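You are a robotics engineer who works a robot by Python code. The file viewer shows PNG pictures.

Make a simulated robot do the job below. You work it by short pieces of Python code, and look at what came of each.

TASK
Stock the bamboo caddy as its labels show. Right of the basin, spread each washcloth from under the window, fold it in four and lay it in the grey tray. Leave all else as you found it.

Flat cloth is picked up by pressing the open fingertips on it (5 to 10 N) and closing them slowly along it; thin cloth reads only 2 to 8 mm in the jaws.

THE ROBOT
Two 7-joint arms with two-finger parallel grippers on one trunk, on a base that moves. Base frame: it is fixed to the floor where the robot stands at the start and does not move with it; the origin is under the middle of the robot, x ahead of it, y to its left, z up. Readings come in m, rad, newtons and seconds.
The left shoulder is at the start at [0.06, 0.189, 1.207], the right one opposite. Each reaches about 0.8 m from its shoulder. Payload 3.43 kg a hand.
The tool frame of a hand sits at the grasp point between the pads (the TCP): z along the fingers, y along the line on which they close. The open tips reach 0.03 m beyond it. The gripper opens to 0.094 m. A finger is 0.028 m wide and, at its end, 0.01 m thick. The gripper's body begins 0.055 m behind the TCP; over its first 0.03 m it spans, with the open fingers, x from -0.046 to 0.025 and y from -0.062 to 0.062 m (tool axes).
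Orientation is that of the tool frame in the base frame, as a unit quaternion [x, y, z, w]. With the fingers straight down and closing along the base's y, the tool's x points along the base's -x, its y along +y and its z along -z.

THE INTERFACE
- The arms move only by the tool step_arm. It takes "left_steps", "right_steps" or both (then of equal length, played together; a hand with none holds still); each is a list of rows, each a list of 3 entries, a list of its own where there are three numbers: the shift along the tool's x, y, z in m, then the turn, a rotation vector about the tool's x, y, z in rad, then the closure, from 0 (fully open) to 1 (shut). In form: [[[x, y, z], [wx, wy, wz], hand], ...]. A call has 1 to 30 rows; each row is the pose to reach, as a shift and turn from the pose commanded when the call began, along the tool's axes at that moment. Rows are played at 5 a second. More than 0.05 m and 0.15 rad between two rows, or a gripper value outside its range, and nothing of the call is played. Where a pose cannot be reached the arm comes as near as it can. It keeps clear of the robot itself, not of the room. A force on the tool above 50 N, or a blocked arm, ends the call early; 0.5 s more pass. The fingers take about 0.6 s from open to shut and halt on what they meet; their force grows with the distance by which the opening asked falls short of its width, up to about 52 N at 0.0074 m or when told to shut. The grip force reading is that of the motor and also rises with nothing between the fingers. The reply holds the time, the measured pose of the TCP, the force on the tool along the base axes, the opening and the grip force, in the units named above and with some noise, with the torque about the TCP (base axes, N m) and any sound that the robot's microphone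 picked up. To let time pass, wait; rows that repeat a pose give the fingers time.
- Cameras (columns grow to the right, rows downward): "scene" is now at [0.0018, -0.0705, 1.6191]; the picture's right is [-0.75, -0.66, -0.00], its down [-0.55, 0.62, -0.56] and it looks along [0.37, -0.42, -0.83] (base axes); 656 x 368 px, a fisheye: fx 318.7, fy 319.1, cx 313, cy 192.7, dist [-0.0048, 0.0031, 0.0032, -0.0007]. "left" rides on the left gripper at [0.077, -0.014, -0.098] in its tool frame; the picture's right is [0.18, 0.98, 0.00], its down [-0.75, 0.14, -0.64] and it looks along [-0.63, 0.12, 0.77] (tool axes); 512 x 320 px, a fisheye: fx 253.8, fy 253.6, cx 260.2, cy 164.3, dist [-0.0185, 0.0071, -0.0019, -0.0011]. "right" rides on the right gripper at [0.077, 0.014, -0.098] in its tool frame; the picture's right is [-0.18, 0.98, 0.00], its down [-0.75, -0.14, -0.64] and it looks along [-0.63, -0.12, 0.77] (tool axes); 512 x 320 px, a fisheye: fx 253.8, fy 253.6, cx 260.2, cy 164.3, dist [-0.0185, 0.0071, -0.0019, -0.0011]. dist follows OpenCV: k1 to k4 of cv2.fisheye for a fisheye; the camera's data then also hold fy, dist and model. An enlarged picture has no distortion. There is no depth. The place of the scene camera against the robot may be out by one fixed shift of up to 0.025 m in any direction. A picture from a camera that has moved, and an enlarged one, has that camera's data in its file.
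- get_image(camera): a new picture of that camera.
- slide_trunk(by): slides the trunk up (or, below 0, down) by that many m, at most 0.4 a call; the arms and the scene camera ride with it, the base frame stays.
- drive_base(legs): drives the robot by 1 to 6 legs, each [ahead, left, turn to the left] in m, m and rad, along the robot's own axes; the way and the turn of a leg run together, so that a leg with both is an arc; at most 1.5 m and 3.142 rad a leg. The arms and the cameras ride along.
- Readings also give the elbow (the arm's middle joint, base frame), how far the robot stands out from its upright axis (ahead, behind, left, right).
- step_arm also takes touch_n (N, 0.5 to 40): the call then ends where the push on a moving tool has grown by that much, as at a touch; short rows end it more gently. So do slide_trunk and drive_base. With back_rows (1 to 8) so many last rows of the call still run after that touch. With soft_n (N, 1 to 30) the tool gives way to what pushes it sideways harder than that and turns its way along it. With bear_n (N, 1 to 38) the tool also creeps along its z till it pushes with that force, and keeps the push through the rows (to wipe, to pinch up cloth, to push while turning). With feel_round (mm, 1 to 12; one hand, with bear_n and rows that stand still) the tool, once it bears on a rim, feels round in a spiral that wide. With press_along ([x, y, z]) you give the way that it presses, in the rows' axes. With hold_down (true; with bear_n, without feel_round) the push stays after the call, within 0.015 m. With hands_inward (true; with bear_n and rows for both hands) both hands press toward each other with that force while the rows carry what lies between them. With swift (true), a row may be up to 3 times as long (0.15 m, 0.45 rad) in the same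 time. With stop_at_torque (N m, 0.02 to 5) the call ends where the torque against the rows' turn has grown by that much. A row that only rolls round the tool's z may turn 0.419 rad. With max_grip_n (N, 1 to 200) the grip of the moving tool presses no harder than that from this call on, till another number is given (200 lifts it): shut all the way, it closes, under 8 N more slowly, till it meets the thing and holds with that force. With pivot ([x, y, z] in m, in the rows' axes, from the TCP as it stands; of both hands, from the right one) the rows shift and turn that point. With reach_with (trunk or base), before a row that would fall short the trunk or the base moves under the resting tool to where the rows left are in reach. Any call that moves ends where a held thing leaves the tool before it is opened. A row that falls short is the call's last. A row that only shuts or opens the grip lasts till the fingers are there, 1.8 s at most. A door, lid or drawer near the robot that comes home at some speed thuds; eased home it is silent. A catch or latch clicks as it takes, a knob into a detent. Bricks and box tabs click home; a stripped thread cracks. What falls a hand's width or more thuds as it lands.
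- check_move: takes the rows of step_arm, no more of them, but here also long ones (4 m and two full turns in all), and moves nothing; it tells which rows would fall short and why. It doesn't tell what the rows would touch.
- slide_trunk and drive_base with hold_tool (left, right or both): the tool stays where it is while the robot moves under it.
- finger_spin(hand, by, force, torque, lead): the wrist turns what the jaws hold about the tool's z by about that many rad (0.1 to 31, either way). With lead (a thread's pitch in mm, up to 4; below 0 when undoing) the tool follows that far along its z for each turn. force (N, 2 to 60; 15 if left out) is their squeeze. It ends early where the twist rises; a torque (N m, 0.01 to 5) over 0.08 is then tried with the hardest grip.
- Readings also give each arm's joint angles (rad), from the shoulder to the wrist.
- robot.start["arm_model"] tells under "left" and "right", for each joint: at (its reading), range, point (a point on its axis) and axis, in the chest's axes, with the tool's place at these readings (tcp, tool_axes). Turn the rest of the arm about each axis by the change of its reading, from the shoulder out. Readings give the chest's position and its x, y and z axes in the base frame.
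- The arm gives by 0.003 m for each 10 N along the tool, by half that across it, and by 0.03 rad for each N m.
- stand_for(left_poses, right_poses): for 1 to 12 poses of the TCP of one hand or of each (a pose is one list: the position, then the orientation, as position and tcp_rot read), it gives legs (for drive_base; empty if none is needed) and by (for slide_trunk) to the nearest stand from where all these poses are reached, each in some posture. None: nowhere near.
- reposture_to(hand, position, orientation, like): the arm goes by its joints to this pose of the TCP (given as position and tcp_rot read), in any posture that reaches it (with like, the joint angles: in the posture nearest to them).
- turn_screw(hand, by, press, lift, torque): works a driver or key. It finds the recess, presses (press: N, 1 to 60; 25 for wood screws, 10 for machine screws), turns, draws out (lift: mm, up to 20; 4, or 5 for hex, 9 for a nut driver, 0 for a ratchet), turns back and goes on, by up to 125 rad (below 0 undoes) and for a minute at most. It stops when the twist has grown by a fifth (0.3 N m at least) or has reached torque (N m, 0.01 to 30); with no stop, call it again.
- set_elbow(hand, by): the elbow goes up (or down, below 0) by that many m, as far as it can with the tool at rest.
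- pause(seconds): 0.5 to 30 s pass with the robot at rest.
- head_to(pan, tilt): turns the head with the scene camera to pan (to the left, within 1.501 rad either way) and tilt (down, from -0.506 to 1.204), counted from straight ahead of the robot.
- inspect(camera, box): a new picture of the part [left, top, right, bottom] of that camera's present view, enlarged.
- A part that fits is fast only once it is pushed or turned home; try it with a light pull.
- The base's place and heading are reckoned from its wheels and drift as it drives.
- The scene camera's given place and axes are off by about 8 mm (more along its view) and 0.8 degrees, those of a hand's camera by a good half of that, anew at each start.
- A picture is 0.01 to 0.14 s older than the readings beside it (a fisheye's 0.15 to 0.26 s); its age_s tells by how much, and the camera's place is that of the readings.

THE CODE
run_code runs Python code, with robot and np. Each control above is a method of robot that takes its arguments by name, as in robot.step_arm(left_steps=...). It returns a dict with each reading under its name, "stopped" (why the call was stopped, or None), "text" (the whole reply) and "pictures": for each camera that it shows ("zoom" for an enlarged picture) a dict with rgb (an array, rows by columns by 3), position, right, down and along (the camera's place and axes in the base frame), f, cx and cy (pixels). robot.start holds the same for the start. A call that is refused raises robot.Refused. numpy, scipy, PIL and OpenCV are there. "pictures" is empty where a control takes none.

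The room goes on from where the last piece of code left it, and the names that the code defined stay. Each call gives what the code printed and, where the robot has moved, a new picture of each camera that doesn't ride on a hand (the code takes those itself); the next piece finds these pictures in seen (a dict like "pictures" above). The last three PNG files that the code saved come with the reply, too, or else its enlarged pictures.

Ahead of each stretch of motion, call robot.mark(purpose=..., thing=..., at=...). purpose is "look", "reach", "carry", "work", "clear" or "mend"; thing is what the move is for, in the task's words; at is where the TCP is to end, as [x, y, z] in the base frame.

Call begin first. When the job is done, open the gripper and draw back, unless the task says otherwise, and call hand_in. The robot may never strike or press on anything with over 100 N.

Request:
begin()

```text
The code runs in /workdir/runs/start0.
time_s: 0.0
left_position: [0.2852, -0.0273, 0.9935]
left_tcp_rot: [0.005, 1.0, -0.001, 0.001]
left_ft_force: [0.0, 0.0, 0.0]
left_moment: [0.0, 0.0, 0.0]
left_finger_gap: 0.094
left_finger_force: 0.0
left_joint angles: [-0.764, 0.391, 0.361, 2.079, 0.002, 0.307, 0.754]
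left_elbow: [0.1999, 0.054, 1.4461]
right_position: [0.2606, -0.3245, 0.946]
right_tcp_rot: [-0.004, 1.0, -0.001, 0.001]
right_ft_force: [0.0, 0.0, 0.0]
right_moment: [0.0, 0.0, 0.0]
right_finger_gap: 0.094
right_finger_force: 0.1
right_joint angles: [0.593, 0.297, 0.667, 2.145, -0.002, 0.03, -0.6]
right_elbow: [0.2232, -0.2988, 1.421]
trunk travel left (down, up): [-0.779, 0.211]
robot x, y, heading: [-0.002, -0.0024, -0.001]
stands out: [0.34, 0.23, 0.28, 0.39]
chest position: [0.0011, -0.0013, 1.207]
chest axes: [[1.0, 0.0, -0.0009], [0.0, 1.0, 0.0012], [0.0009, -0.0012, 1.0]]
head pan, tilt: [-0.85, 0.972]
at 0 s; pictures: scene
```

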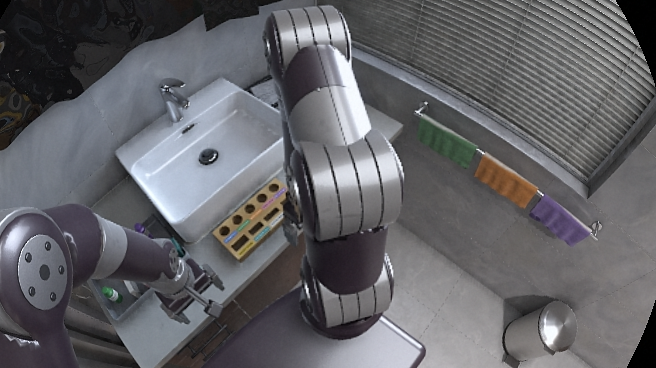

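```python
import os, json
from PIL import Image
print(robot.start.keys())
print({k:v for k,v in robot.start['pictures']['scene'].items() if k!='rgb'})
print(robot.start['arm_model'])
def save(p,name,scale=1):
    im=Image.fromarray(np.asarray(p['rgb']).astype(np.uint8))
    if scale!=1: im=im.resize((int(im.width*scale),int(im.height*scale)),Image.LANCZOS)
    im.save(name)
r=robot.get_image(camera='left'); save(r['pictures']['left'],'l.png',2); print(r['text'])
L0=r['pictures']['left']
r=robot.get_image(camera='right'); save(r['pictures']['right'],'r.png',2); print(r['text'])
R0=r['pictures']['right']
r=robot.inspect(camera='scene',box=[200,170,320,270]); print(r['text']); save(r['pictures']['zoom'],'z.png')
print({k:v for k,v in r['pictures']['zoom'].items() if k!='rgb'})
print(os.listdir('.'))
```

```text
dict_keys(['stopped', 'text', 'time_s', 'left_position', 'left_tcp_rot', 'left_ft_force', 'left_moment', 'left_finger_gap', 'left_finger_force', 'left_joint angles', 'left_elbow', 'right_position', 'right_tcp_rot', 'right_ft_force', 'right_moment', 'right_finger_gap', 'right_finger_force', 'right_joint angles', 'right_elbow', 'trunk travel left (down, up)', 'robot x, y, heading', 'stands out', 'chest position', 'chest axes', 'head pan, tilt', 'pictures', 'arm_model'])
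{'position': array([ 0.0018, -0.0705,  1.6191]), 'right': array([-7.511e-01, -6.602e-01, -1.000e-04]), 'down': array([-0.546 ,  0.6213, -0.562 ]), 'along': array([ 0.3711, -0.4221, -0.8271]), 'f': 318.7, 'cx': 313.0, 'cy': 192.7, 'fy': 319.1, 'dist': array([-0.0048,  0.0031,  0.0032, -0.0007]), 'model': 'fisheye', 'age_s': 0.193}
{'left': {'at': [-0.76411, 0.39165, 0.36111, 2.07869, 0.00087, 0.30718, 0.75346], 'range': [[-2.25147, 2.25147], [-0.31416, 2.70526], [-0.45379, 1.65806], [0.03491, 2.56563], [-2.86234, 2.86234], [-2.00713, 0.95993], [-3.00197, 3.00197]], 'point': [[0.059, 0.1901, -0.0998], [0.0589, 0.1902, 0.0002], [0.1025, 0.1485, 0.1471], [0.1991, 0.056, 0.2394], [0.2421, 0.0148, 0.1677], [0.2827, -0.0243, -0.0074], [0.2829, -0.0245, -0.0774]], 'axis': [[-0.0009, 0.0012, 1.0], [0.6919, 0.722, -0.0002], [0.6919, 0.722, -0.0002], [0.6919, 0.722, -0.0002], [-0.2212, 0.2122, 0.9519], [0.6913, 0.7226, -0.0005], [-0.0028, 0.0034, 1.0]], 'slides': [False, False, False, False, False, False, False], 'tcp': [0.2833, -0.025, -0.2124], 'tool_axes': [[-0.9999, 0.0098, -0.0029], [0.0098, 0.9999, -0.0034], [0.0028, -0.0034, -1.0]]}, 'right': {'at': [0.59324, 0.2974, 0.66654, 2.14449, -0.00157, 0.02932, -0.60092], 'range': [[-2.25147, 2.25147], [-0.31416, 2.70526], [-0.45379, 1.65806], [0.03491, 2.56563], [-2.86234, 2.86234], [-2.00713, 0.95993], [-3.00197, 3.00197]], 'point': [[0.059, -0.1875, -0.0993], [0.0589, -0.1874, 0.0007], [0.0973, -0.2133, 0.1525], [0.2218, -0.2972, 0.2148], [0.253, -0.3183, 0.1295], [0.2582, -0.3219, -0.0543], [0.2585, -0.3221, -0.1243]], 'axis': [[0.0009, -0.0012, -1.0], [0.5591, 0.8291, -0.0004], [0.5591, 0.8291, -0.0004], [0.5591, 0.8291, -0.0004], [0.0283, -0.0196, -0.9994], [0.5579, 0.8299, -0.0005], [0.0039, -0.0032, -1.0]], 'slides': [False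, False, False, False, False, False, False], 'tcp': [0.259, -0.3225, -0.2593], 'tool_axes': [[-1.0, -0.0092, -0.0039], [-0.0092, 1.0, -0.0033], [0.0039, -0.0032, -1.0]]}}
taken
taken
5.14 times; it has an f, cx and cy of its own
{'position': array([ 0.0018, -0.0705,  1.6191]), 'right': array([-7.511e-01, -6.602e-01, -1.000e-04]), 'down': array([-0.546 ,  0.6213, -0.562 ]), 'along': array([ 0.3711, -0.4221, -0.8271]), 'f': 1636.9, 'cx': 619.3, 'cy': 177.2, 'age_s': 0.193}
['now.json', '.link', 'r.png', '.new', '.mark', '.shown', 'l.png', 'z.png', 'printed.txt', 'pics']
at 0 s; pictures: l.png, r.png, z.png
```

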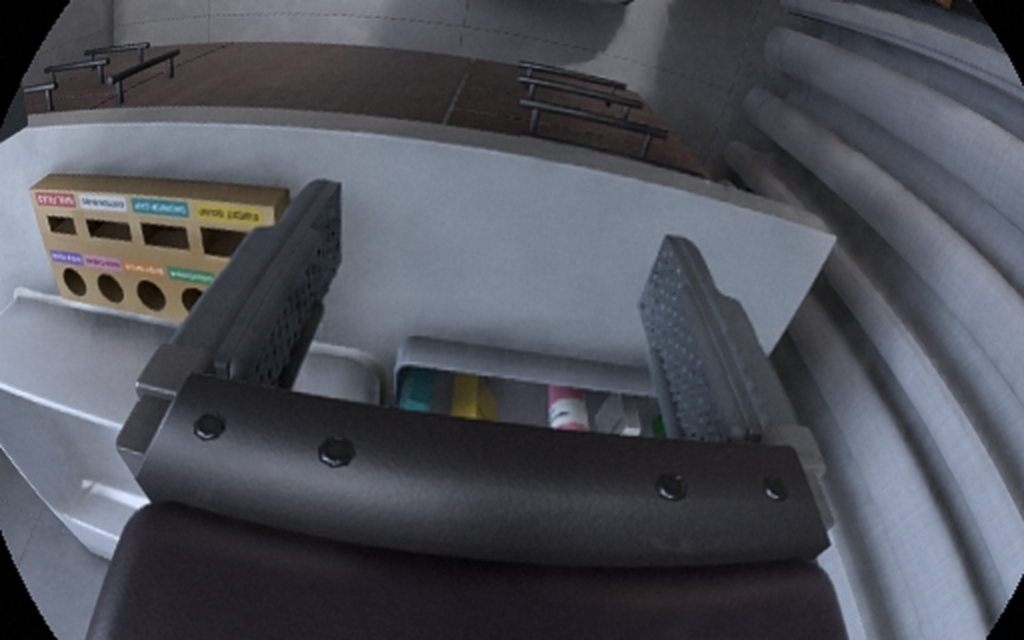

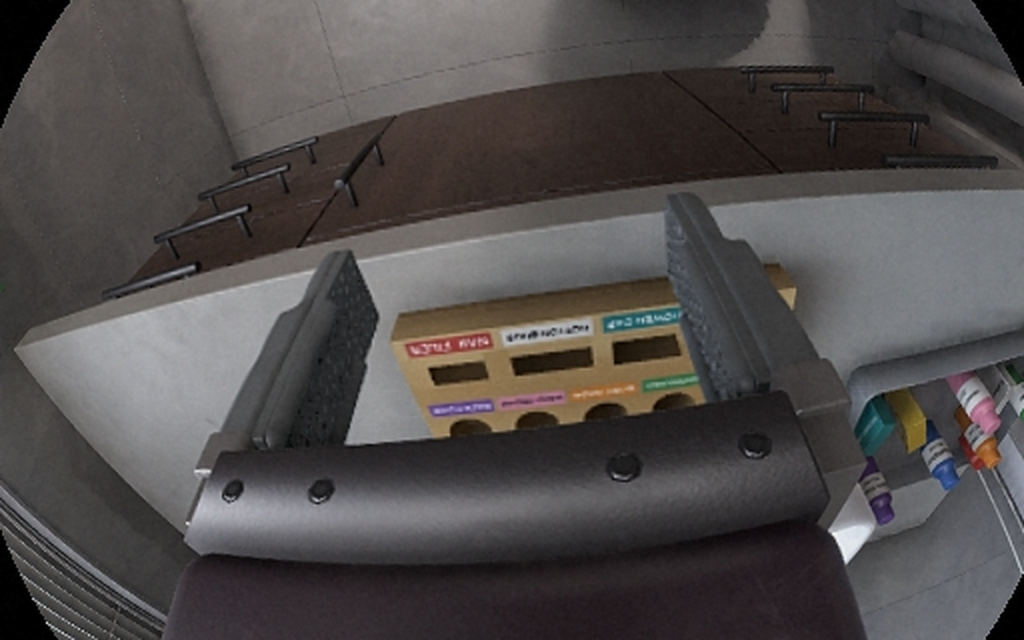

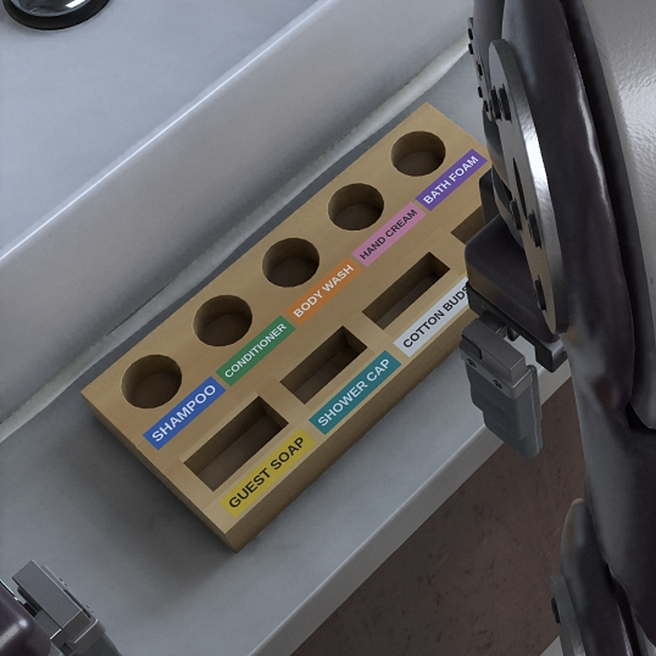

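```python
def zoom(cam,box,name=None):
    r=robot.inspect(camera=cam,box=[int(b) for b in box]); p=r['pictures']['zoom']
    if name: save(p,name)
    return p
Z1=zoom('scene',[70,200,230,350],'a.png')
Z2=zoom('scene',[400,90,610,260],'b.png')
Z3=zoom('right',[400,150,512,290],'c.png')
print(open('now.json').read()[:600]); print(os.listdir('pics'))
```

```text
{"scene": "pics/001_scene"}
['001_scene.png', '007_zoom.json', '002_left.png', '004_zoom.png', '000_scene.png', '005_zoom.png', '000_left.json', '003_right.png', '000_left.png', '000_scene.json', '007_zoom.png', '000_right.png', '002_left.json', '006_zoom.json', '006_zoom.png', '004_zoom.json', '003_right.json', '005_zoom.json', '001_scene.json', '000_right.json']
at 0 s; pictures: a.png, b.png, c.png
```

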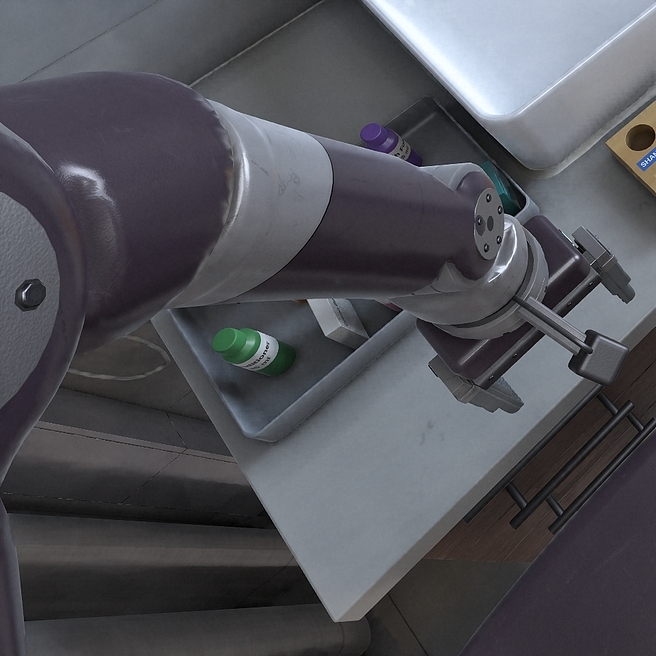

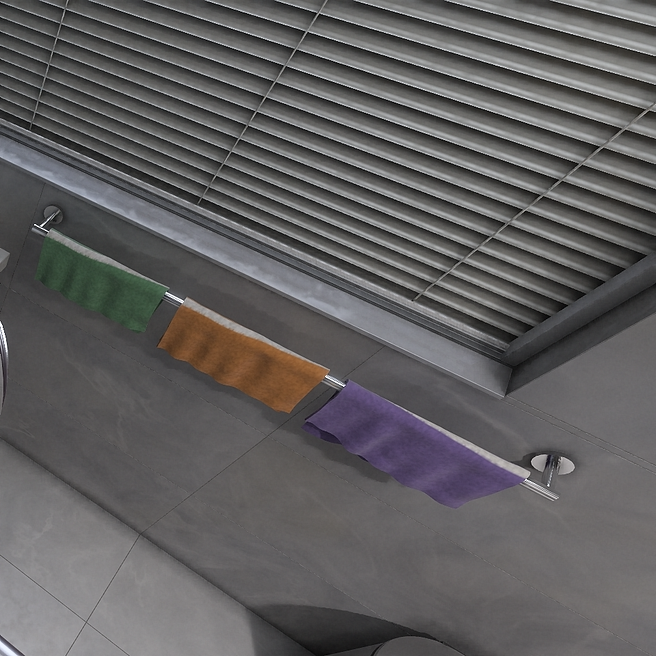

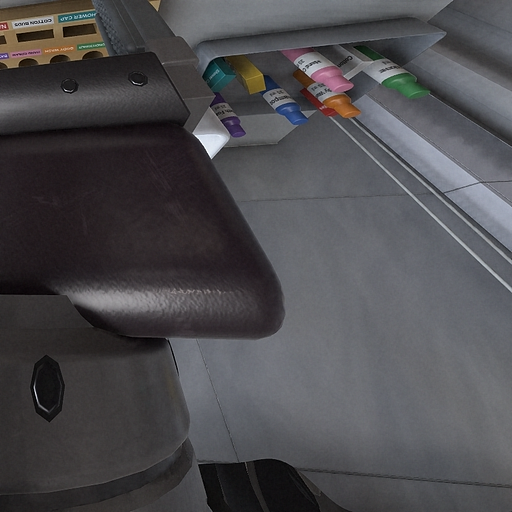

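```python
import cv2
from scipy.spatial.transform import Rotation as Rot
from PIL import ImageDraw
def axes(p): return np.array([p['right'],p['down'],p['along']],float)
def ray(p,u,v):
    x=(u-p['cx'])/p['f']; y=(v-p['cy'])/p.get('fy',p['f'])
    if p.get('model')=='fisheye':
        td=np.hypot(x,y); k=p['dist']; t=td
        for _ in range(20):
            t=td/(1+k[0]*t**2+k[1]*t**4+k[2]*t**6+k[3]*t**8)
        d=np.array([x/td*np.sin(t),y/td*np.sin(t),np.cos(t)]) if td>1e-9 else np.array([0,0,1.])
    else:
        d=np.array([x,y,1.]); d/=np.linalg.norm(d)
    w=axes(p).T@d
    return np.array(p['position'],float), w/np.linalg.norm(w)
def proj(p,X):
    X=np.asarray(X,float); c=(X-np.array(p['position']))@axes(p).T
    x,y,z=c[...,0],c[...,1],c[...,2]
    if p.get('model')=='fisheye':
        r=np.hypot(x,y)+1e-12; t=np.arctan2(r,z); k=p['dist']
        td=t*(1+k[0]*t**2+k[1]*t**4+k[2]*t**6+k[3]*t**8)
        return np.stack([p['cx']+p['f']*td*x/r,p['cy']+p.get('fy',p['f'])*td*y/r],-1)
    z=np.where(z>1e-6,z,1e-6)
    return np.stack([p['cx']+p['f']*x/z,p['cy']+p.get('fy',p['f'])*y/z],-1)
def onz(p,u,v,z):
    o,d=ray(p,u,v); return o+d*(z-o[2])/d[2]
def onplane(p,u,v,ax,val):
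    o,d=ray(p,u,v); return o+d*(val-o[ax])/d[ax]
def tri(*obs):
    A=np.zeros((3,3)); b=np.zeros(3); rs=[]
    for p,u,v in obs:
        o,d=ray(p,u,v); M=np.eye(3)-np.outer(d,d); A+=M; b+=M@o; rs.append((o,M))
    X=np.linalg.solve(A,b)
    return X,[round(float(np.linalg.norm(M@(X-o))),4) for o,M in rs]
def ortho(p,z,xr,yr,res=0.0005,name=None,grid=0.05,gain=1.0):
    # picture up = +x, picture left = +y
    xs=np.arange(xr[1],xr[0],-res); ys=np.arange(yr[1],yr[0],-res)
    Y,X=np.meshgrid(ys,xs); P=np.stack([X,Y,np.full_like(X,z)],-1)
    uv=proj(p,P).astype(np.float32)
    im=cv2.remap(np.asarray(p['rgb']).astype(np.uint8),uv[...,0],uv[...,1],cv2.INTER_CUBIC)
    if gain!=1: im=np.clip(im*gain,0,255).astype(np.uint8)
    if name:
        I=Image.fromarray(im); D=ImageDraw.Draw(I,'RGBA')
        if grid:
            for x in np.arange(np.ceil(xr[0]/grid)*grid,xr[1],grid):
                v=(xr[1]-x)/res; D.line([0,v,I.width,v],fill=(255,255,0,70)); D.text((2,v),f'{x:.2f}',fill=(255,255,0,255))
            for y in np.arange(np.ceil(yr[0]/grid)*grid,yr[1],grid):
                u=(yr[1]-y)/res; D.line([u,0,u,I.height],fill=(255,255,0,70)); D.text((u+2,2),f'{y:.2f}',fill=(255,255,0,255))
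        I.save(name)
    return im
np.set_printoptions(precision=4,suppress=True,linewidth=160)
S0=robot.start['pictures']['scene']
ZC=zoom('scene',[200,170,320,270])
ZL=zoom('left',[5,75,155,175],'a.png')
ZR=zoom('right',[185,120,405,230],'b.png')
for p in (L0,R0): print({k:v for k,v in p.items() if k!='rgb'})
print(tri((ZC,236,478-35+0),(L0,230/2,242/2)))
```

```text
{'position': array([ 0.2083, -0.0412,  1.0915]), 'right': array([-0.1742,  0.9847, -0.0009]), 'down': array([0.7535, 0.134 , 0.6436]), 'along': array([ 0.6339,  0.1115, -0.7653]), 'f': 253.8, 'cx': 260.2, 'cy': 164.3, 'fy': 253.6, 'dist': array([-0.0185,  0.0071, -0.0019, -0.0011]), 'model': 'fisheye', 'age_s': 0.222}
{'position': array([ 0.1839, -0.3111,  1.0446]), 'right': array([0.1754, 0.9845, 0.0003]), 'down': array([ 0.7525, -0.1342,  0.6447]), 'along': array([ 0.6348, -0.1128, -0.7645]), 'f': 253.8, 'cx': 260.2, 'cy': 164.3, 'fy': 253.6, 'dist': array([-0.0185,  0.0071, -0.0019, -0.0011]), 'model': 'fisheye', 'age_s': 0.212}
(array([ 0.4021, -0.2183,  0.8098]), [0.0034, 0.0034])
at 0 s; pictures: a.png, b.png
```

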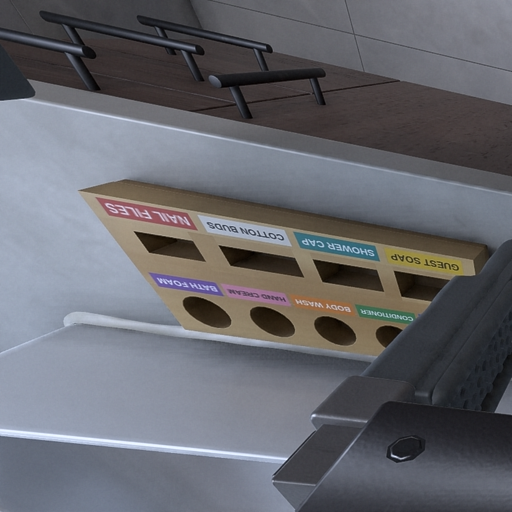

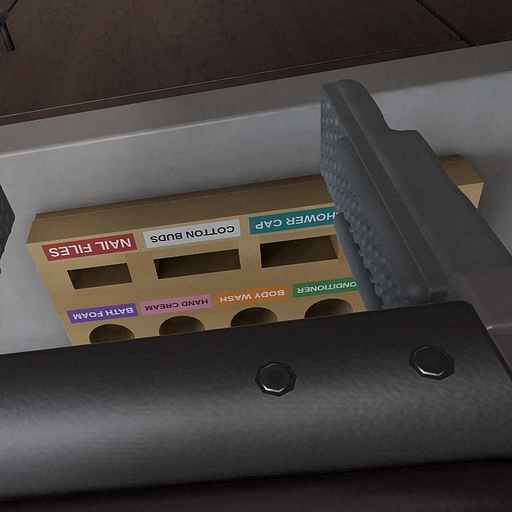

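```python
print('FR',tri((ZL,79,190),(ZR,26,243)))
print('FR bottom',tri((ZL,125,180),(ZR,36,214)))
print('FL',tri((ZL,474,260),(ZR,483,183)),tri((ZL,474,260),(ZR,483,183),(ZC,222,533)))
print('FL bottom',tri((ZL,487,244),(ZR,461,155)),tri((ZL,487,244),(ZR,461,155),(ZC,237,553)))
print('cap FR',tri((ZL,313,259),(ZR,259,243)),tri((ZL,313,259),(ZR,259,243),(ZC,366,346)))
print('cap BR',tri((ZL,322,282),(ZR,261,267)),tri((ZL,322,282),(ZR,261,267),(ZC,344,324)))
print('nail FR',tri((ZL,134,231),(ZR,66,270)))
print('nail FL',tri((ZL,192,239),(ZR,127,263)))
print('buds FR',tri((ZL,219,245),(ZR,154,258)),tri((ZL,219,245),(ZR,154,258),(ZC,450,272)))
print('buds FL',tri((ZL,295,257),(ZR,238,248)),tri((ZL,295,257),(ZR,238,248),(ZC,380,329)))
ortho(S0,0.78,(0.2,0.9),(-1.0,0.4),0.001,'a.png',0.1,1.2);
```

```text
FR (array([ 0.3529, -0.4162,  0.8312]), [0.0037, 0.0037])
FR bottom (array([ 0.3539, -0.4162,  0.8047]), [0.0038, 0.0038])
FL (array([ 0.3645, -0.1751,  0.8202]), [0.0031, 0.0031]) (array([ 0.3655, -0.1758,  0.8203]), [0.0042, 0.0022, 0.0023])
FL bottom (array([ 0.3634, -0.1752,  0.794 ]), [0.0036, 0.0036]) (array([ 0.3637, -0.1764,  0.7946]), [0.0045, 0.0029, 0.0024])
cap FR (array([ 0.3822, -0.2922,  0.8244]), [0.003, 0.003]) (array([ 0.3854, -0.2955,  0.8233]), [0.0053, 0.0032, 0.0057])
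cap BR (array([ 0.4007, -0.2923,  0.8255]), [0.0026, 0.0026]) (array([ 0.4041, -0.2961,  0.8242]), [0.0049, 0.0036, 0.0062])
nail FR (array([ 0.3777, -0.4016,  0.8303]), [0.0033, 0.0033])
nail FL (array([ 0.378 , -0.3662,  0.8299]), [0.0038, 0.0038])
buds FR (array([ 0.38  , -0.3513,  0.8279]), [0.003, 0.003]) (array([ 0.3841, -0.3572,  0.8251]), [0.0051, 0.0049, 0.0067])
buds FL (array([ 0.3825, -0.304 ,  0.8255]), [0.0033, 0.0033]) (array([ 0.3863, -0.3077,  0.824 ]), [0.0059, 0.0034, 0.0061])
at 0 s; pictures: a.png
```

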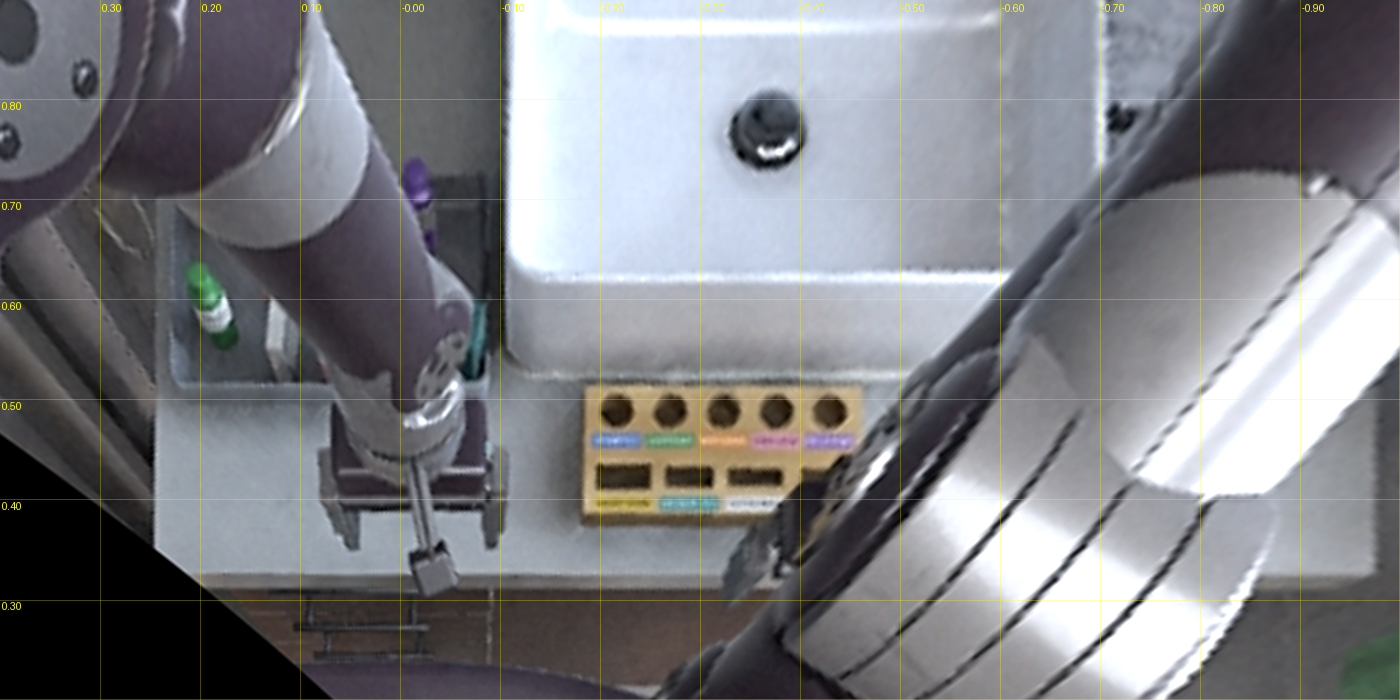

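```python
AM=robot.start['arm_model']
def fk_chest(hand,q):
    m=AM[hand]; R=np.eye(3); t=np.zeros(3); pts=[]
    for i in range(7):
        a=np.array(m['axis'][i]); a/=np.linalg.norm(a); p=np.array(m['point'][i])
        pts.append(R@p+t)
        Ri=Rot.from_rotvec(a*(q[i]-m['at'][i])).as_matrix()
        t=t+R@(p-Ri@p); R=R@Ri
    return R@np.array(m['tcp'])+t, R@np.array(m['tool_axes']).T, np.array(pts)
for h in ('left','right'):
    P=np.array(AM[h]['point']); print(np.linalg.norm(np.diff(P,axis=0),axis=1), np.linalg.norm(P[5]-P[3]), np.linalg.norm(AM[h]['tcp']-P[5]))
    print(fk_chest(h,[0]*7))
print('green top',tri((Z1,226,340),(Z3,418,92)))
print('purple top',tri((Z1,372,133),(Z3,237,133)))
for nm,uv in dict(corner=(338,622),trayFL=(255,440),trayBR=(428,97)).items(): print(nm,onz(Z1,*uv,0.79),onz(Z1,*uv,0.82))
print(robot.stand_for(left_poses=[[0.64,-0.03,0.88,0,1,0,0],[0.53,0.17,0.88,0,1,0,0],[0.46,-0.40,0.88,0,1,0,0],[0.46,-0.40,0.98,0,1,0,0]])['text'])
print(robot.stand_for(right_poses=[[0.64,-0.03,0.88,0,1,0,0],[0.53,0.17,0.88,0,1,0,0],[0.46,-0.40,0.88,0,1,0,0]])['text'])
zoom('scene',[215,55,305,145],'a.png');
zoom('scene',[100,40,300,260],'b.png');
zoom('right',[220,0,512,110],'c.png');
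```

```text
[0.1    0.1588 0.1625 0.0932 0.1839 0.07  ] 0.27266699470232914 0.2050020731602488
(array([0.0582, 0.1911, 0.7932]), array([[ 1.    ,  0.    , -0.0008],
       [-0.    ,  1.    ,  0.0011],
       [ 0.0009, -0.0011,  1.    ]]), array([[ 0.059 ,  0.1901, -0.0998],
       [ 0.0589,  0.1902,  0.0002],
       [ 0.0587,  0.1904,  0.159 ],
       [ 0.0933,  0.1906,  0.3178],
       [ 0.0585,  0.1907,  0.4043],
       [ 0.0584,  0.1909,  0.5882],
       [ 0.0584,  0.191 ,  0.6582]]))
[0.1    0.1587 0.1625 0.0932 0.1839 0.07  ] 0.27267170736986995 0.20500243900988102
(array([ 0.0583, -0.1865,  0.7937]), array([[ 1.    ,  0.0001, -0.0007],
       [-0.0001,  1.    ,  0.0011],
       [ 0.0007, -0.001 ,  1.    ]]), array([[ 0.059 , -0.1875, -0.0993],
       [ 0.0589, -0.1874,  0.0007],
       [ 0.0588, -0.1873,  0.1594],
       [ 0.0933, -0.1871,  0.3182],
       [ 0.0586, -0.187 ,  0.4048],
       [ 0.0584, -0.1868,  0.5887],
       [ 0.0584, -0.1867,  0.6587]]))
green top (array([0.5525, 0.1735, 0.8696]), [0.002, 0.002])
purple top (array([ 0.6429, -0.0191,  0.871 ]), [0.0028, 0.0028])
corner [0.3188 0.2401 0.79  ] [0.3073 0.2289 0.82  ]
trayFL [0.5044 0.2217 0.79  ] [0.4862 0.2111 0.82  ]
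trayBR [ 0.7095 -0.0837  0.79  ] [ 0.6839 -0.0833  0.82  ]
legs: [[0.075, -0.225, 0.0], [0.0, 0.0, -0.262]]
by: 0.0
legs: [[0.075, 0.0, 0.0], [0.0, 0.0, 0.262]]
by: -0.2
at 0 s; pictures: scene, a.png, b.png, c.png
```

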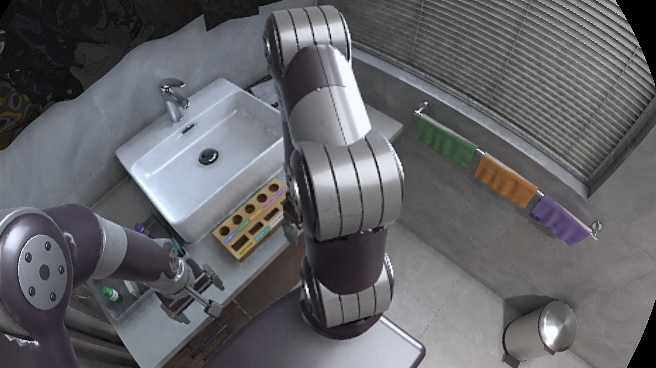

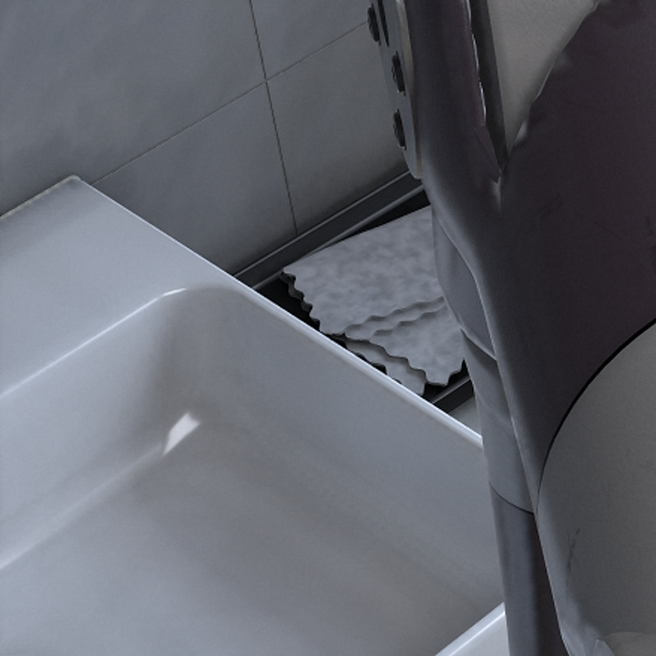

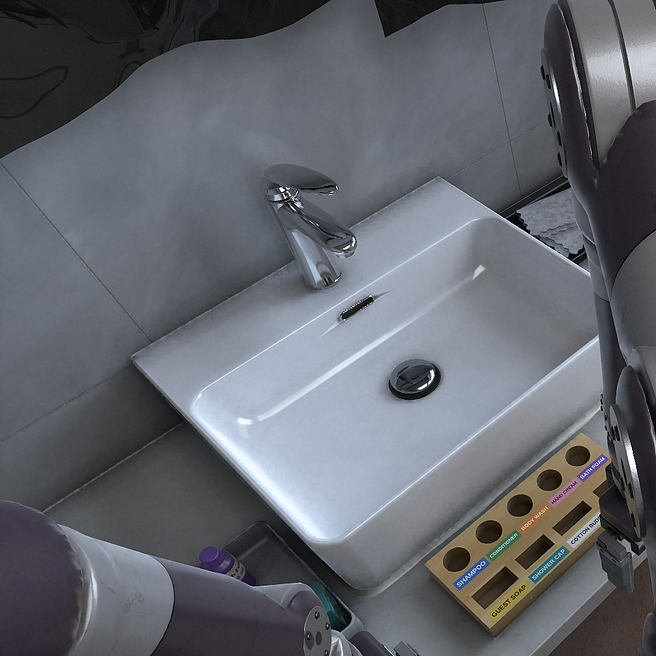

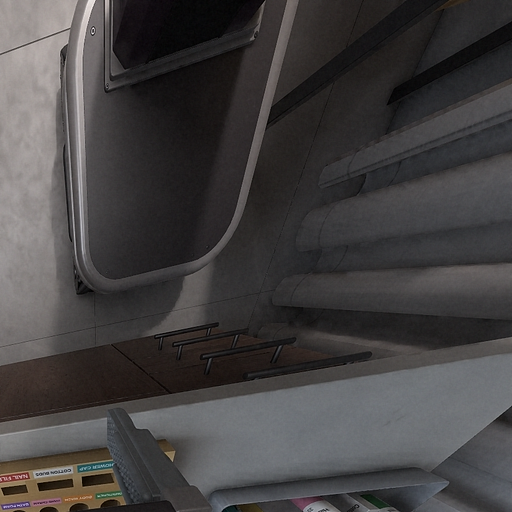

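```python
ZH=zoom('left',[240,10,350,90],'a.png')
ZH2=zoom('right',[355,10,512,100],'b.png')
print(robot.stand_for(left_poses=[[0.3,0,0.95,0,1,0,0]])['text'])
ZB=zoom('right',[220,0,512,110])
for z in (0.2,0.25,0.3,0.35):
    print(z,onz(ZB,110,291,z),onz(ZB,180,275,z),onz(ZB,222,245,z),onz(ZB,78,270,z))
print(onz(ZB,80,293,0.03))
```

```text
legs: []
by: 0.0
0.2 [ 0.2326 -0.1115  0.2   ] [0.2315 0.0859 0.2   ] [0.1876 0.1838 0.2   ] [ 0.1694 -0.2022  0.2   ]
0.25 [ 0.2297 -0.1233  0.25  ] [0.2287 0.0624 0.25  ] [0.1873 0.1545 0.25  ] [ 0.1703 -0.2087  0.25  ]
0.3 [ 0.2268 -0.1351  0.3   ] [0.2259 0.0389 0.3   ] [0.1871 0.1252 0.3   ] [ 0.1711 -0.2151  0.3   ]
0.35 [ 0.2239 -0.147   0.35  ] [0.2231 0.0154 0.35  ] [0.1869 0.0959 0.35  ] [ 0.172  -0.2216  0.35  ]
[ 0.2291 -0.1774  0.03  ]
at 0 s; pictures: scene, a.png, b.png
```

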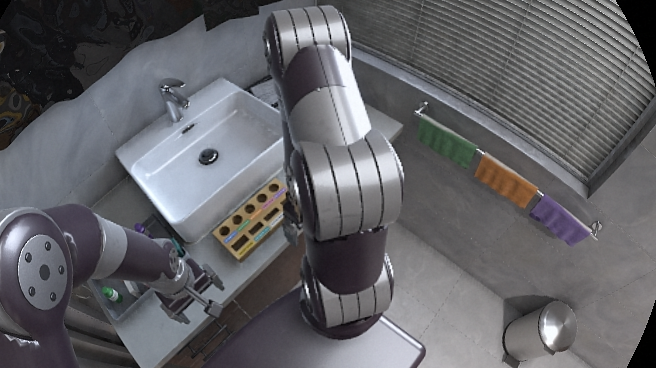

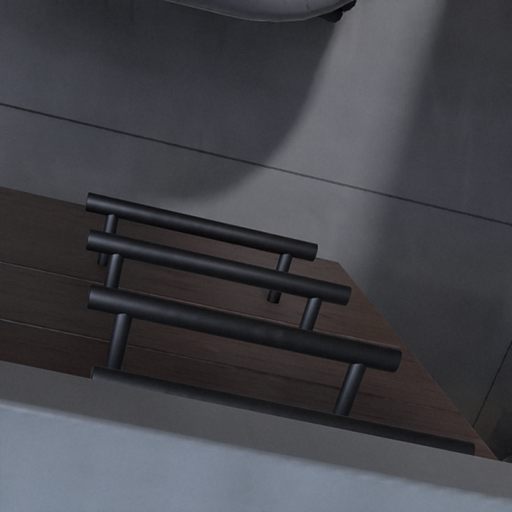

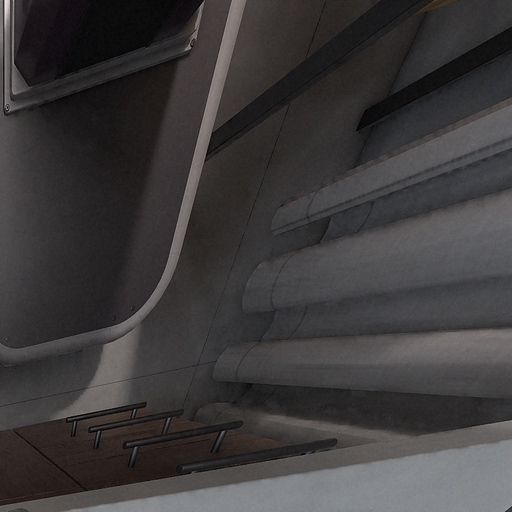

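```python
print(tri((ZH,88,202),(ZH2,67,420)),tri((ZH,316,252),(ZH2,146,404)))
print(tri((ZH,88,239),(ZH2,89,429)),tri((ZH,349,295),(ZH2,183,412)))
print(tri((ZH,90,299),(ZH2,123,446)),tri((ZH,400,360),(ZH2,242,424)))
print(tri((ZH,92,375),(ZH2,178,469)),tri((ZH,474,449),(ZH2,337,443)))
print('counter corner L',tri((L0,836/2,238/2),(Z1,338,622)))
print('counter corner R',tri((R0,17/2,347/2),(S0,403,124)))
print(onz(R0,17/2,347/2,0.79),onz(S0,403,124,0.79))
```

```text
(array([ 0.3425, -0.0205,  0.3441]), [0.0034, 0.0034]) (array([0.3426, 0.1399, 0.3465]), [0.0015, 0.0015])
(array([ 0.3423, -0.02  ,  0.4483]), [0.0024, 0.0024]) (array([0.3426, 0.1407, 0.455 ]), [0.0017, 0.0017])
(array([ 0.3453, -0.0183,  0.5645]), [0.0027, 0.0027]) (array([0.3426, 0.143 , 0.5739]), [0.0015, 0.0015])
(array([ 0.3428, -0.018 ,  0.6873]), [0.0033, 0.0033]) (array([0.3405, 0.1429, 0.6967]), [0.0023, 0.0023])
counter corner L (array([0.3316, 0.2501, 0.7642]), [0.0027, 0.0027])
counter corner R (array([ 0.351 , -1.0285,  0.7325]), [0.0044, 0.0044])
[ 0.3242 -0.8978  0.79  ] [ 0.324  -0.9658  0.79  ]
at 0 s; pictures: none, as the robot has not moved
```

```python
ST=dict(robot.start)
def upd(r):
    global ST
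    for k,v in r.items():
        if k not in ('pictures',): ST[k]=v
    return r
def pose(h): return np.array(ST[h+'_position'],float), Rot.from_quat(ST[h+'_tcp_rot'])
def brief(r,hands=('left',)):
    s=f"t={r.get('time_s')} stopped={r.get('stopped')}"
    for h in hands:
        s+=f"\n {h}: p={np.array(r[h+'_position'])} q={np.array(r[h+'_tcp_rot'])} F={r[h+'_ft_force']} M={r[h+'_moment']} gap={r[h+'_finger_gap']} gf={r[h+'_finger_force']}"
    extra=[l for l in r['text'].split('\n') if not any(l.startswith(k) for k in ('left_','right_','time_s','trunk travel','robot x','stands out','chest','head pan'))]
    if extra: s+='\n  | '+' | '.join(extra)
    print(s)
PICS={}
def snap(cam,key,name=None,scale=2):
    p=robot.get_image(camera=cam)['pictures'][cam]; p=dict(p); p['cam']=cam; p['st']={k:v for k,v in ST.items() if k not in('text','pictures','arm_model')}
    PICS[key]=p
    if name: save(p,name,scale)
    return p
def zm(cam,box,key,name=None):
    p=dict(zoom(cam,box,name)); p['cam']=cam; p['st']={k:v for k,v in ST.items() if k not in('text','pictures','arm_model')}
    PICS[key]=p; return p
robot.mark(purpose='reach',thing='the toiletries and the bamboo caddy',at=[0.345,-0.247,0.9935])
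r=upd(robot.drive_base(legs=[[0.06,-0.22,0.0]])); print(r['text'])
robot.mark(purpose='look',thing='the toiletries and the bamboo caddy',at=[0.345,-0.247,0.9935])
r=upd(robot.head_to(pan=0.0,tilt=1.0)); print(r['text'])
snap('left','L1','a.png'); snap('right','R1','b.png'); snap('scene','S1');
```

```text
time_s: 2.4
left_position: [0.3439, -0.241, 0.9936]
left_tcp_rot: [0.003, 1.0, 0.0, 0.0]
left_ft_force: [-0.1, 0.0, 0.5]
left_moment: [0.01, -0.02, 0.0]
left_finger_gap: 0.094
left_finger_force: 0.1
left_joint angles: [-0.763, 0.391, 0.361, 2.079, 0.002, 0.309, 0.752]
left_elbow: [0.2589, -0.16, 1.446]
right_position: [0.3208, -0.5386, 0.9463]
right_tcp_rot: [-0.007, 1.0, 0.0, 0.001]
right_ft_force: [-0.3, 0.1, 0.1]
right_moment: [-0.02, -0.05, 0.0]
right_finger_gap: 0.094
right_finger_force: 0.1
right_joint angles: [0.592, 0.298, 0.665, 2.145, 0.003, 0.031, -0.604]
right_elbow: [0.283, -0.5129, 1.421]
trunk travel left (down, up): [-0.779, 0.211]
robot x, y, heading: [0.0564, -0.2111, 0.005]
stands out: [0.34, 0.25, 0.28, 0.39]
chest position: [0.0597, -0.2166, 1.207]
chest axes: [[1.0, 0.0041, -0.0009], [-0.0041, 1.0, 0.0008], [0.0009, -0.0008, 1.0]]
head pan, tilt: [-0.85, 0.972]
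time_s: 3.9
left_position: [0.3441, -0.2417, 0.9936]
left_tcp_rot: [0.003, 1.0, 0.0, 0.0]
left_ft_force: [0.1, -0.2, 0.1]
left_moment: [0.03, 0.01, 0.0]
left_finger_gap: 0.094
left_finger_force: 0.1
left_joint angles: [-0.764, 0.393, 0.361, 2.079, 0.0, 0.309, 0.754]
left_elbow: [0.2589, -0.16, 1.446]
right_position: [0.3206, -0.539, 0.9458]
right_tcp_rot: [-0.007, 1.0, 0.0, 0.001]
right_ft_force: [-0.3, 0.1, 0.0]
right_moment: [-0.01, -0.04, 0.0]
right_finger_gap: 0.094
right_finger_force: 0.0
right_joint angles: [0.593, 0.298, 0.665, 2.143, 0.003, 0.031, -0.607]
right_elbow: [0.2829, -0.5139, 1.4208]
trunk travel left (down, up): [-0.779, 0.211]
robot x, y, heading: [0.0564, -0.211, 0.005]
stands out: [0.34, 0.25, 0.28, 0.39]
chest position: [0.0597, -0.2169, 1.207]
chest axes: [[1.0, 0.0041, -0.0009], [-0.0041, 1.0, 0.0012], [0.0009, -0.0012, 1.0]]
head pan, tilt: [-0.002, 1.002]
at 4 s; pictures: scene, a.png, b.png
```

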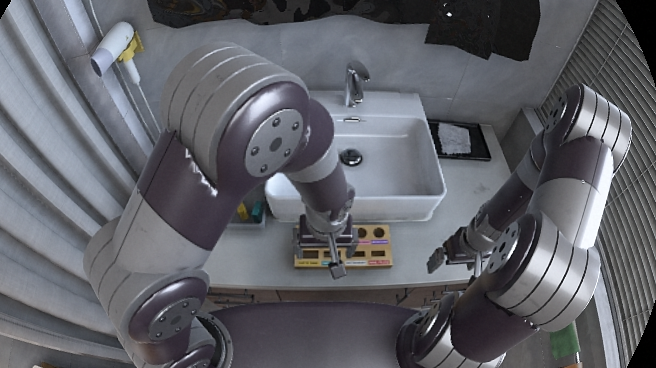

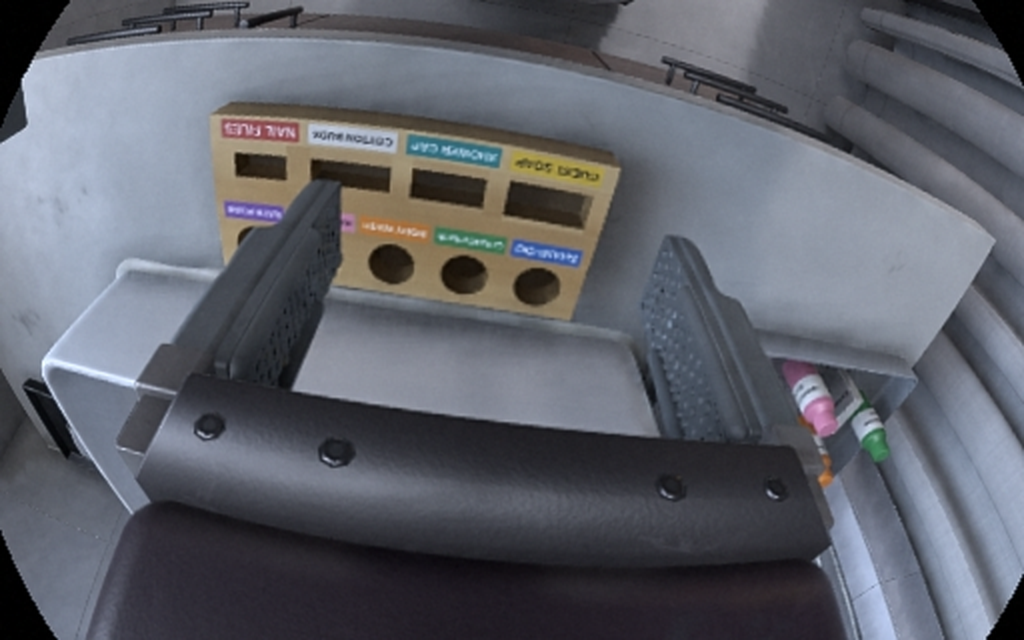

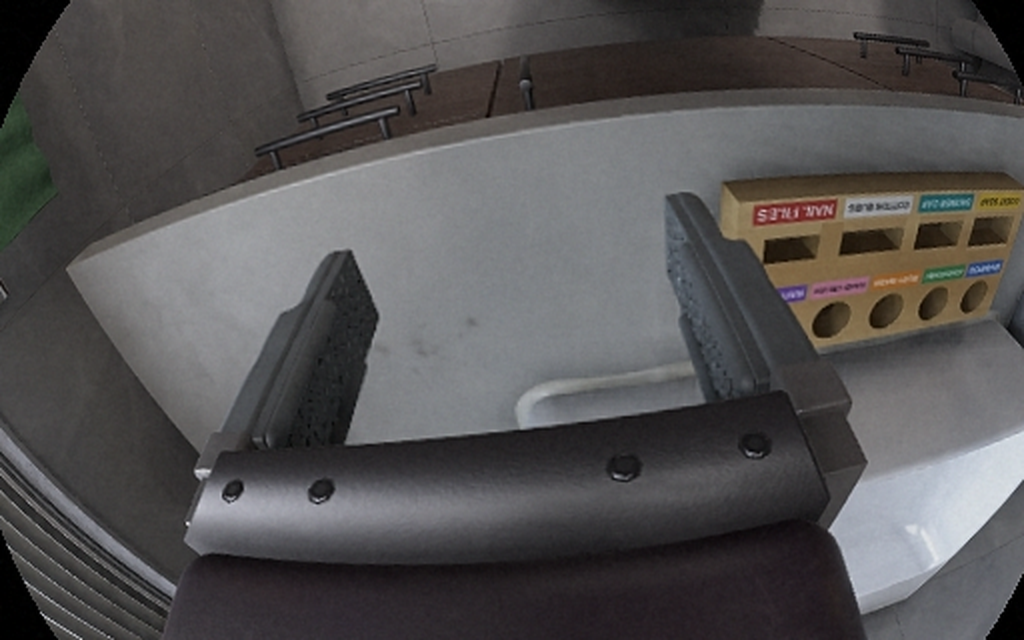

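```python
zm('scene',[420,100,510,190],'S1tray','a.png')
zm('scene',[285,200,400,290],'S1cad','b.png')
zm('left',[95,35,215,155],'L1a')
zm('left',[200,50,320,170],'L1b')
zm('right',[352,70,512,190],'R1cad','c.png');
```

```text
at 4 s; pictures: a.png, b.png, c.png
```

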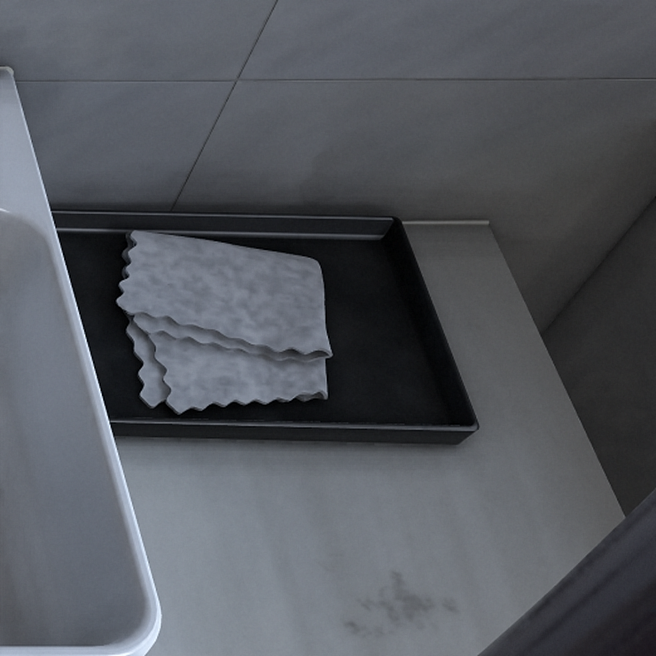

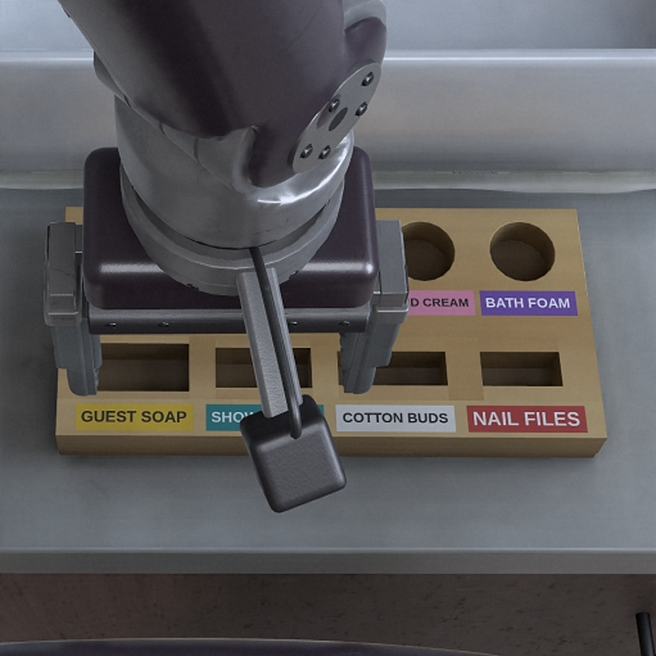

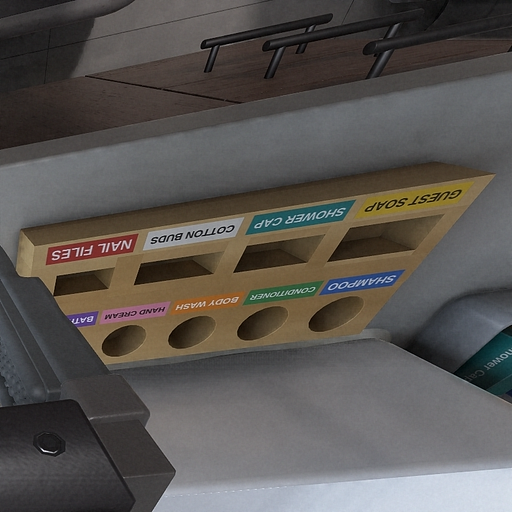

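```python
from scipy.spatial.transform import Slerp
DOWN=Rot.from_quat([0,1,0,0])
def ori(yaw=0,tilt=0,roll=0):
    # fingers down; tilt>0 swings the fingers ahead (about the closing axis); yaw about base z; degrees
    return Rot.from_euler('z',yaw,degrees=True)*Rot.from_euler('x',roll,degrees=True)*Rot.from_euler('y',-tilt,degrees=True)*DOWN
GRIP={'left':0.0,'right':0.0}
def clo(gap): return float(np.clip(1-gap/0.094,0,1))
def dense(p0,R0,g0,wps,blend=0.03,n=400):
    # wps: list of (pos, Rot or None, closure or None); gives dense samples with rounded corners
    P=[np.array(p0,float)];Rs=[R0];G=[g0]
    for w in wps:
        P.append(np.array(w[0],float)); Rs.append(w[1] if len(w)>1 and w[1] is not None else Rs[-1]); G.append(w[2] if len(w)>2 and w[2] is not None else G[-1])
    L=[max(np.linalg.norm(P[i+1]-P[i]),(Rs[i].inv()*Rs[i+1]).magnitude()/3,1e-4) for i in range(len(P)-1)]
    s=np.r_[0,np.cumsum(L)]; P=np.array(P); sl=Slerp(s,Rot.concatenate(Rs))
    def f(u):
        u=np.clip(u,0,s[-1]); p=np.array([np.interp(u,s,P[:,k]) for k in range(3)])
        for i in range(1,len(s)-1):
            b=min(blend,L[i-1]/2,L[i]/2)
            if abs(u-s[i])<b:
                a=P[i]-(P[i]-P[i-1])*b/L[i-1]; c=P[i]+(P[i+1]-P[i])*b/L[i]; t=(u-s[i]+b)/(2*b)
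                p=(1-t)**2*a+2*t*(1-t)*P[i]+t*t*c
        return p,sl(u),float(np.interp(u,s,G))
    return f,s[-1]
def profile(n,ramp=0.25):
    t=np.linspace(0,1,2001); v=np.clip(np.minimum(t,1-t)/ramp,0,1); v=np.sin(v*np.pi/2)*0.85+0.15
    c=np.r_[0,np.cumsum((v[1:]+v[:-1])/2)]; c/=c[-1]
    return np.interp(np.arange(1,n+1)/n,t,c)
def torows(h,poses):
    p0,R0=pose(h)
    return [[[float(x) for x in R0.inv().apply(p-p0)],[float(x) for x in (R0.inv()*R).as_rotvec()],float(g)] for p,R,g in poses]
def plan(h,wps,step=0.04,blend=0.03,n=None,ramp=0.25):
    p0,R0=pose(h); f,L=dense(p0,R0,GRIP[h],wps,blend)
    if n is None:
        n=max(1,int(np.ceil(L/step)))
        while np.max(np.diff(np.r_[0,profile(n,ramp)]))*L>min(step*1.15,0.047): n+=1
    return [f(u*L) for u in profile(n,ramp)]
def play(ps,show=True,**kw):
    n=max(len(v) for v in ps.values()); assert n<=30,n
    a={}
    for h,v in ps.items():
        v=list(v)+[v[-1]]*(n-len(v)); a[h+'_steps']=torows(h,v)
    r=upd(robot.step_arm(**a,**kw))
    for h,v in ps.items(): GRIP[h]=v[-1][2]
    if show: brief(r,tuple(ps))
    return r
def go(h,wps,step=0.04,blend=0.03,hold=0,show=True,**kw):
    ps=plan(h,wps,step,blend); ps+=[ps[-1]]*hold
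    return play({h:ps},show,**kw)
def chk(h,wps,step=0.04):
    ps=plan(h,wps,step); r=robot.check_move(**{h+'_steps':torows(h,ps)}); print(len(ps),'rows:',r['text'])
print(ori(0,20).as_matrix())
T=[0.50,0.07,1.04]
chk('left',[(T,ori(0,0))])
robot.mark(purpose='reach',thing='the toiletries in the grey tray',at=T)
go('left',[(T,ori(0,0))])
snap('left','L2','a.png'); snap('scene','S2')
zm('scene',[170,150,280,250],'S2tray','b.png')
zm('scene',[285,200,400,290],'S2cad','c.png');
```

```text
[[-0.9397  0.      0.342 ]
 [ 0.      1.      0.    ]
 [-0.342   0.     -0.9397]]
10 rows: every row is in reach
t=6.9 stopped=None
 left: p=[0.4994 0.0718 1.0398] q=[-0.001  1.    -0.002  0.   ] F=[-0.1, 0.1, -0.1] M=[-0.02, -0.02, 0.01] gap=0.094 gf=0.0
  | left joints allow a turn about the tool's z of: [2.618, -3.142]
at 7 s; pictures: scene, a.png, b.png, c.png
```

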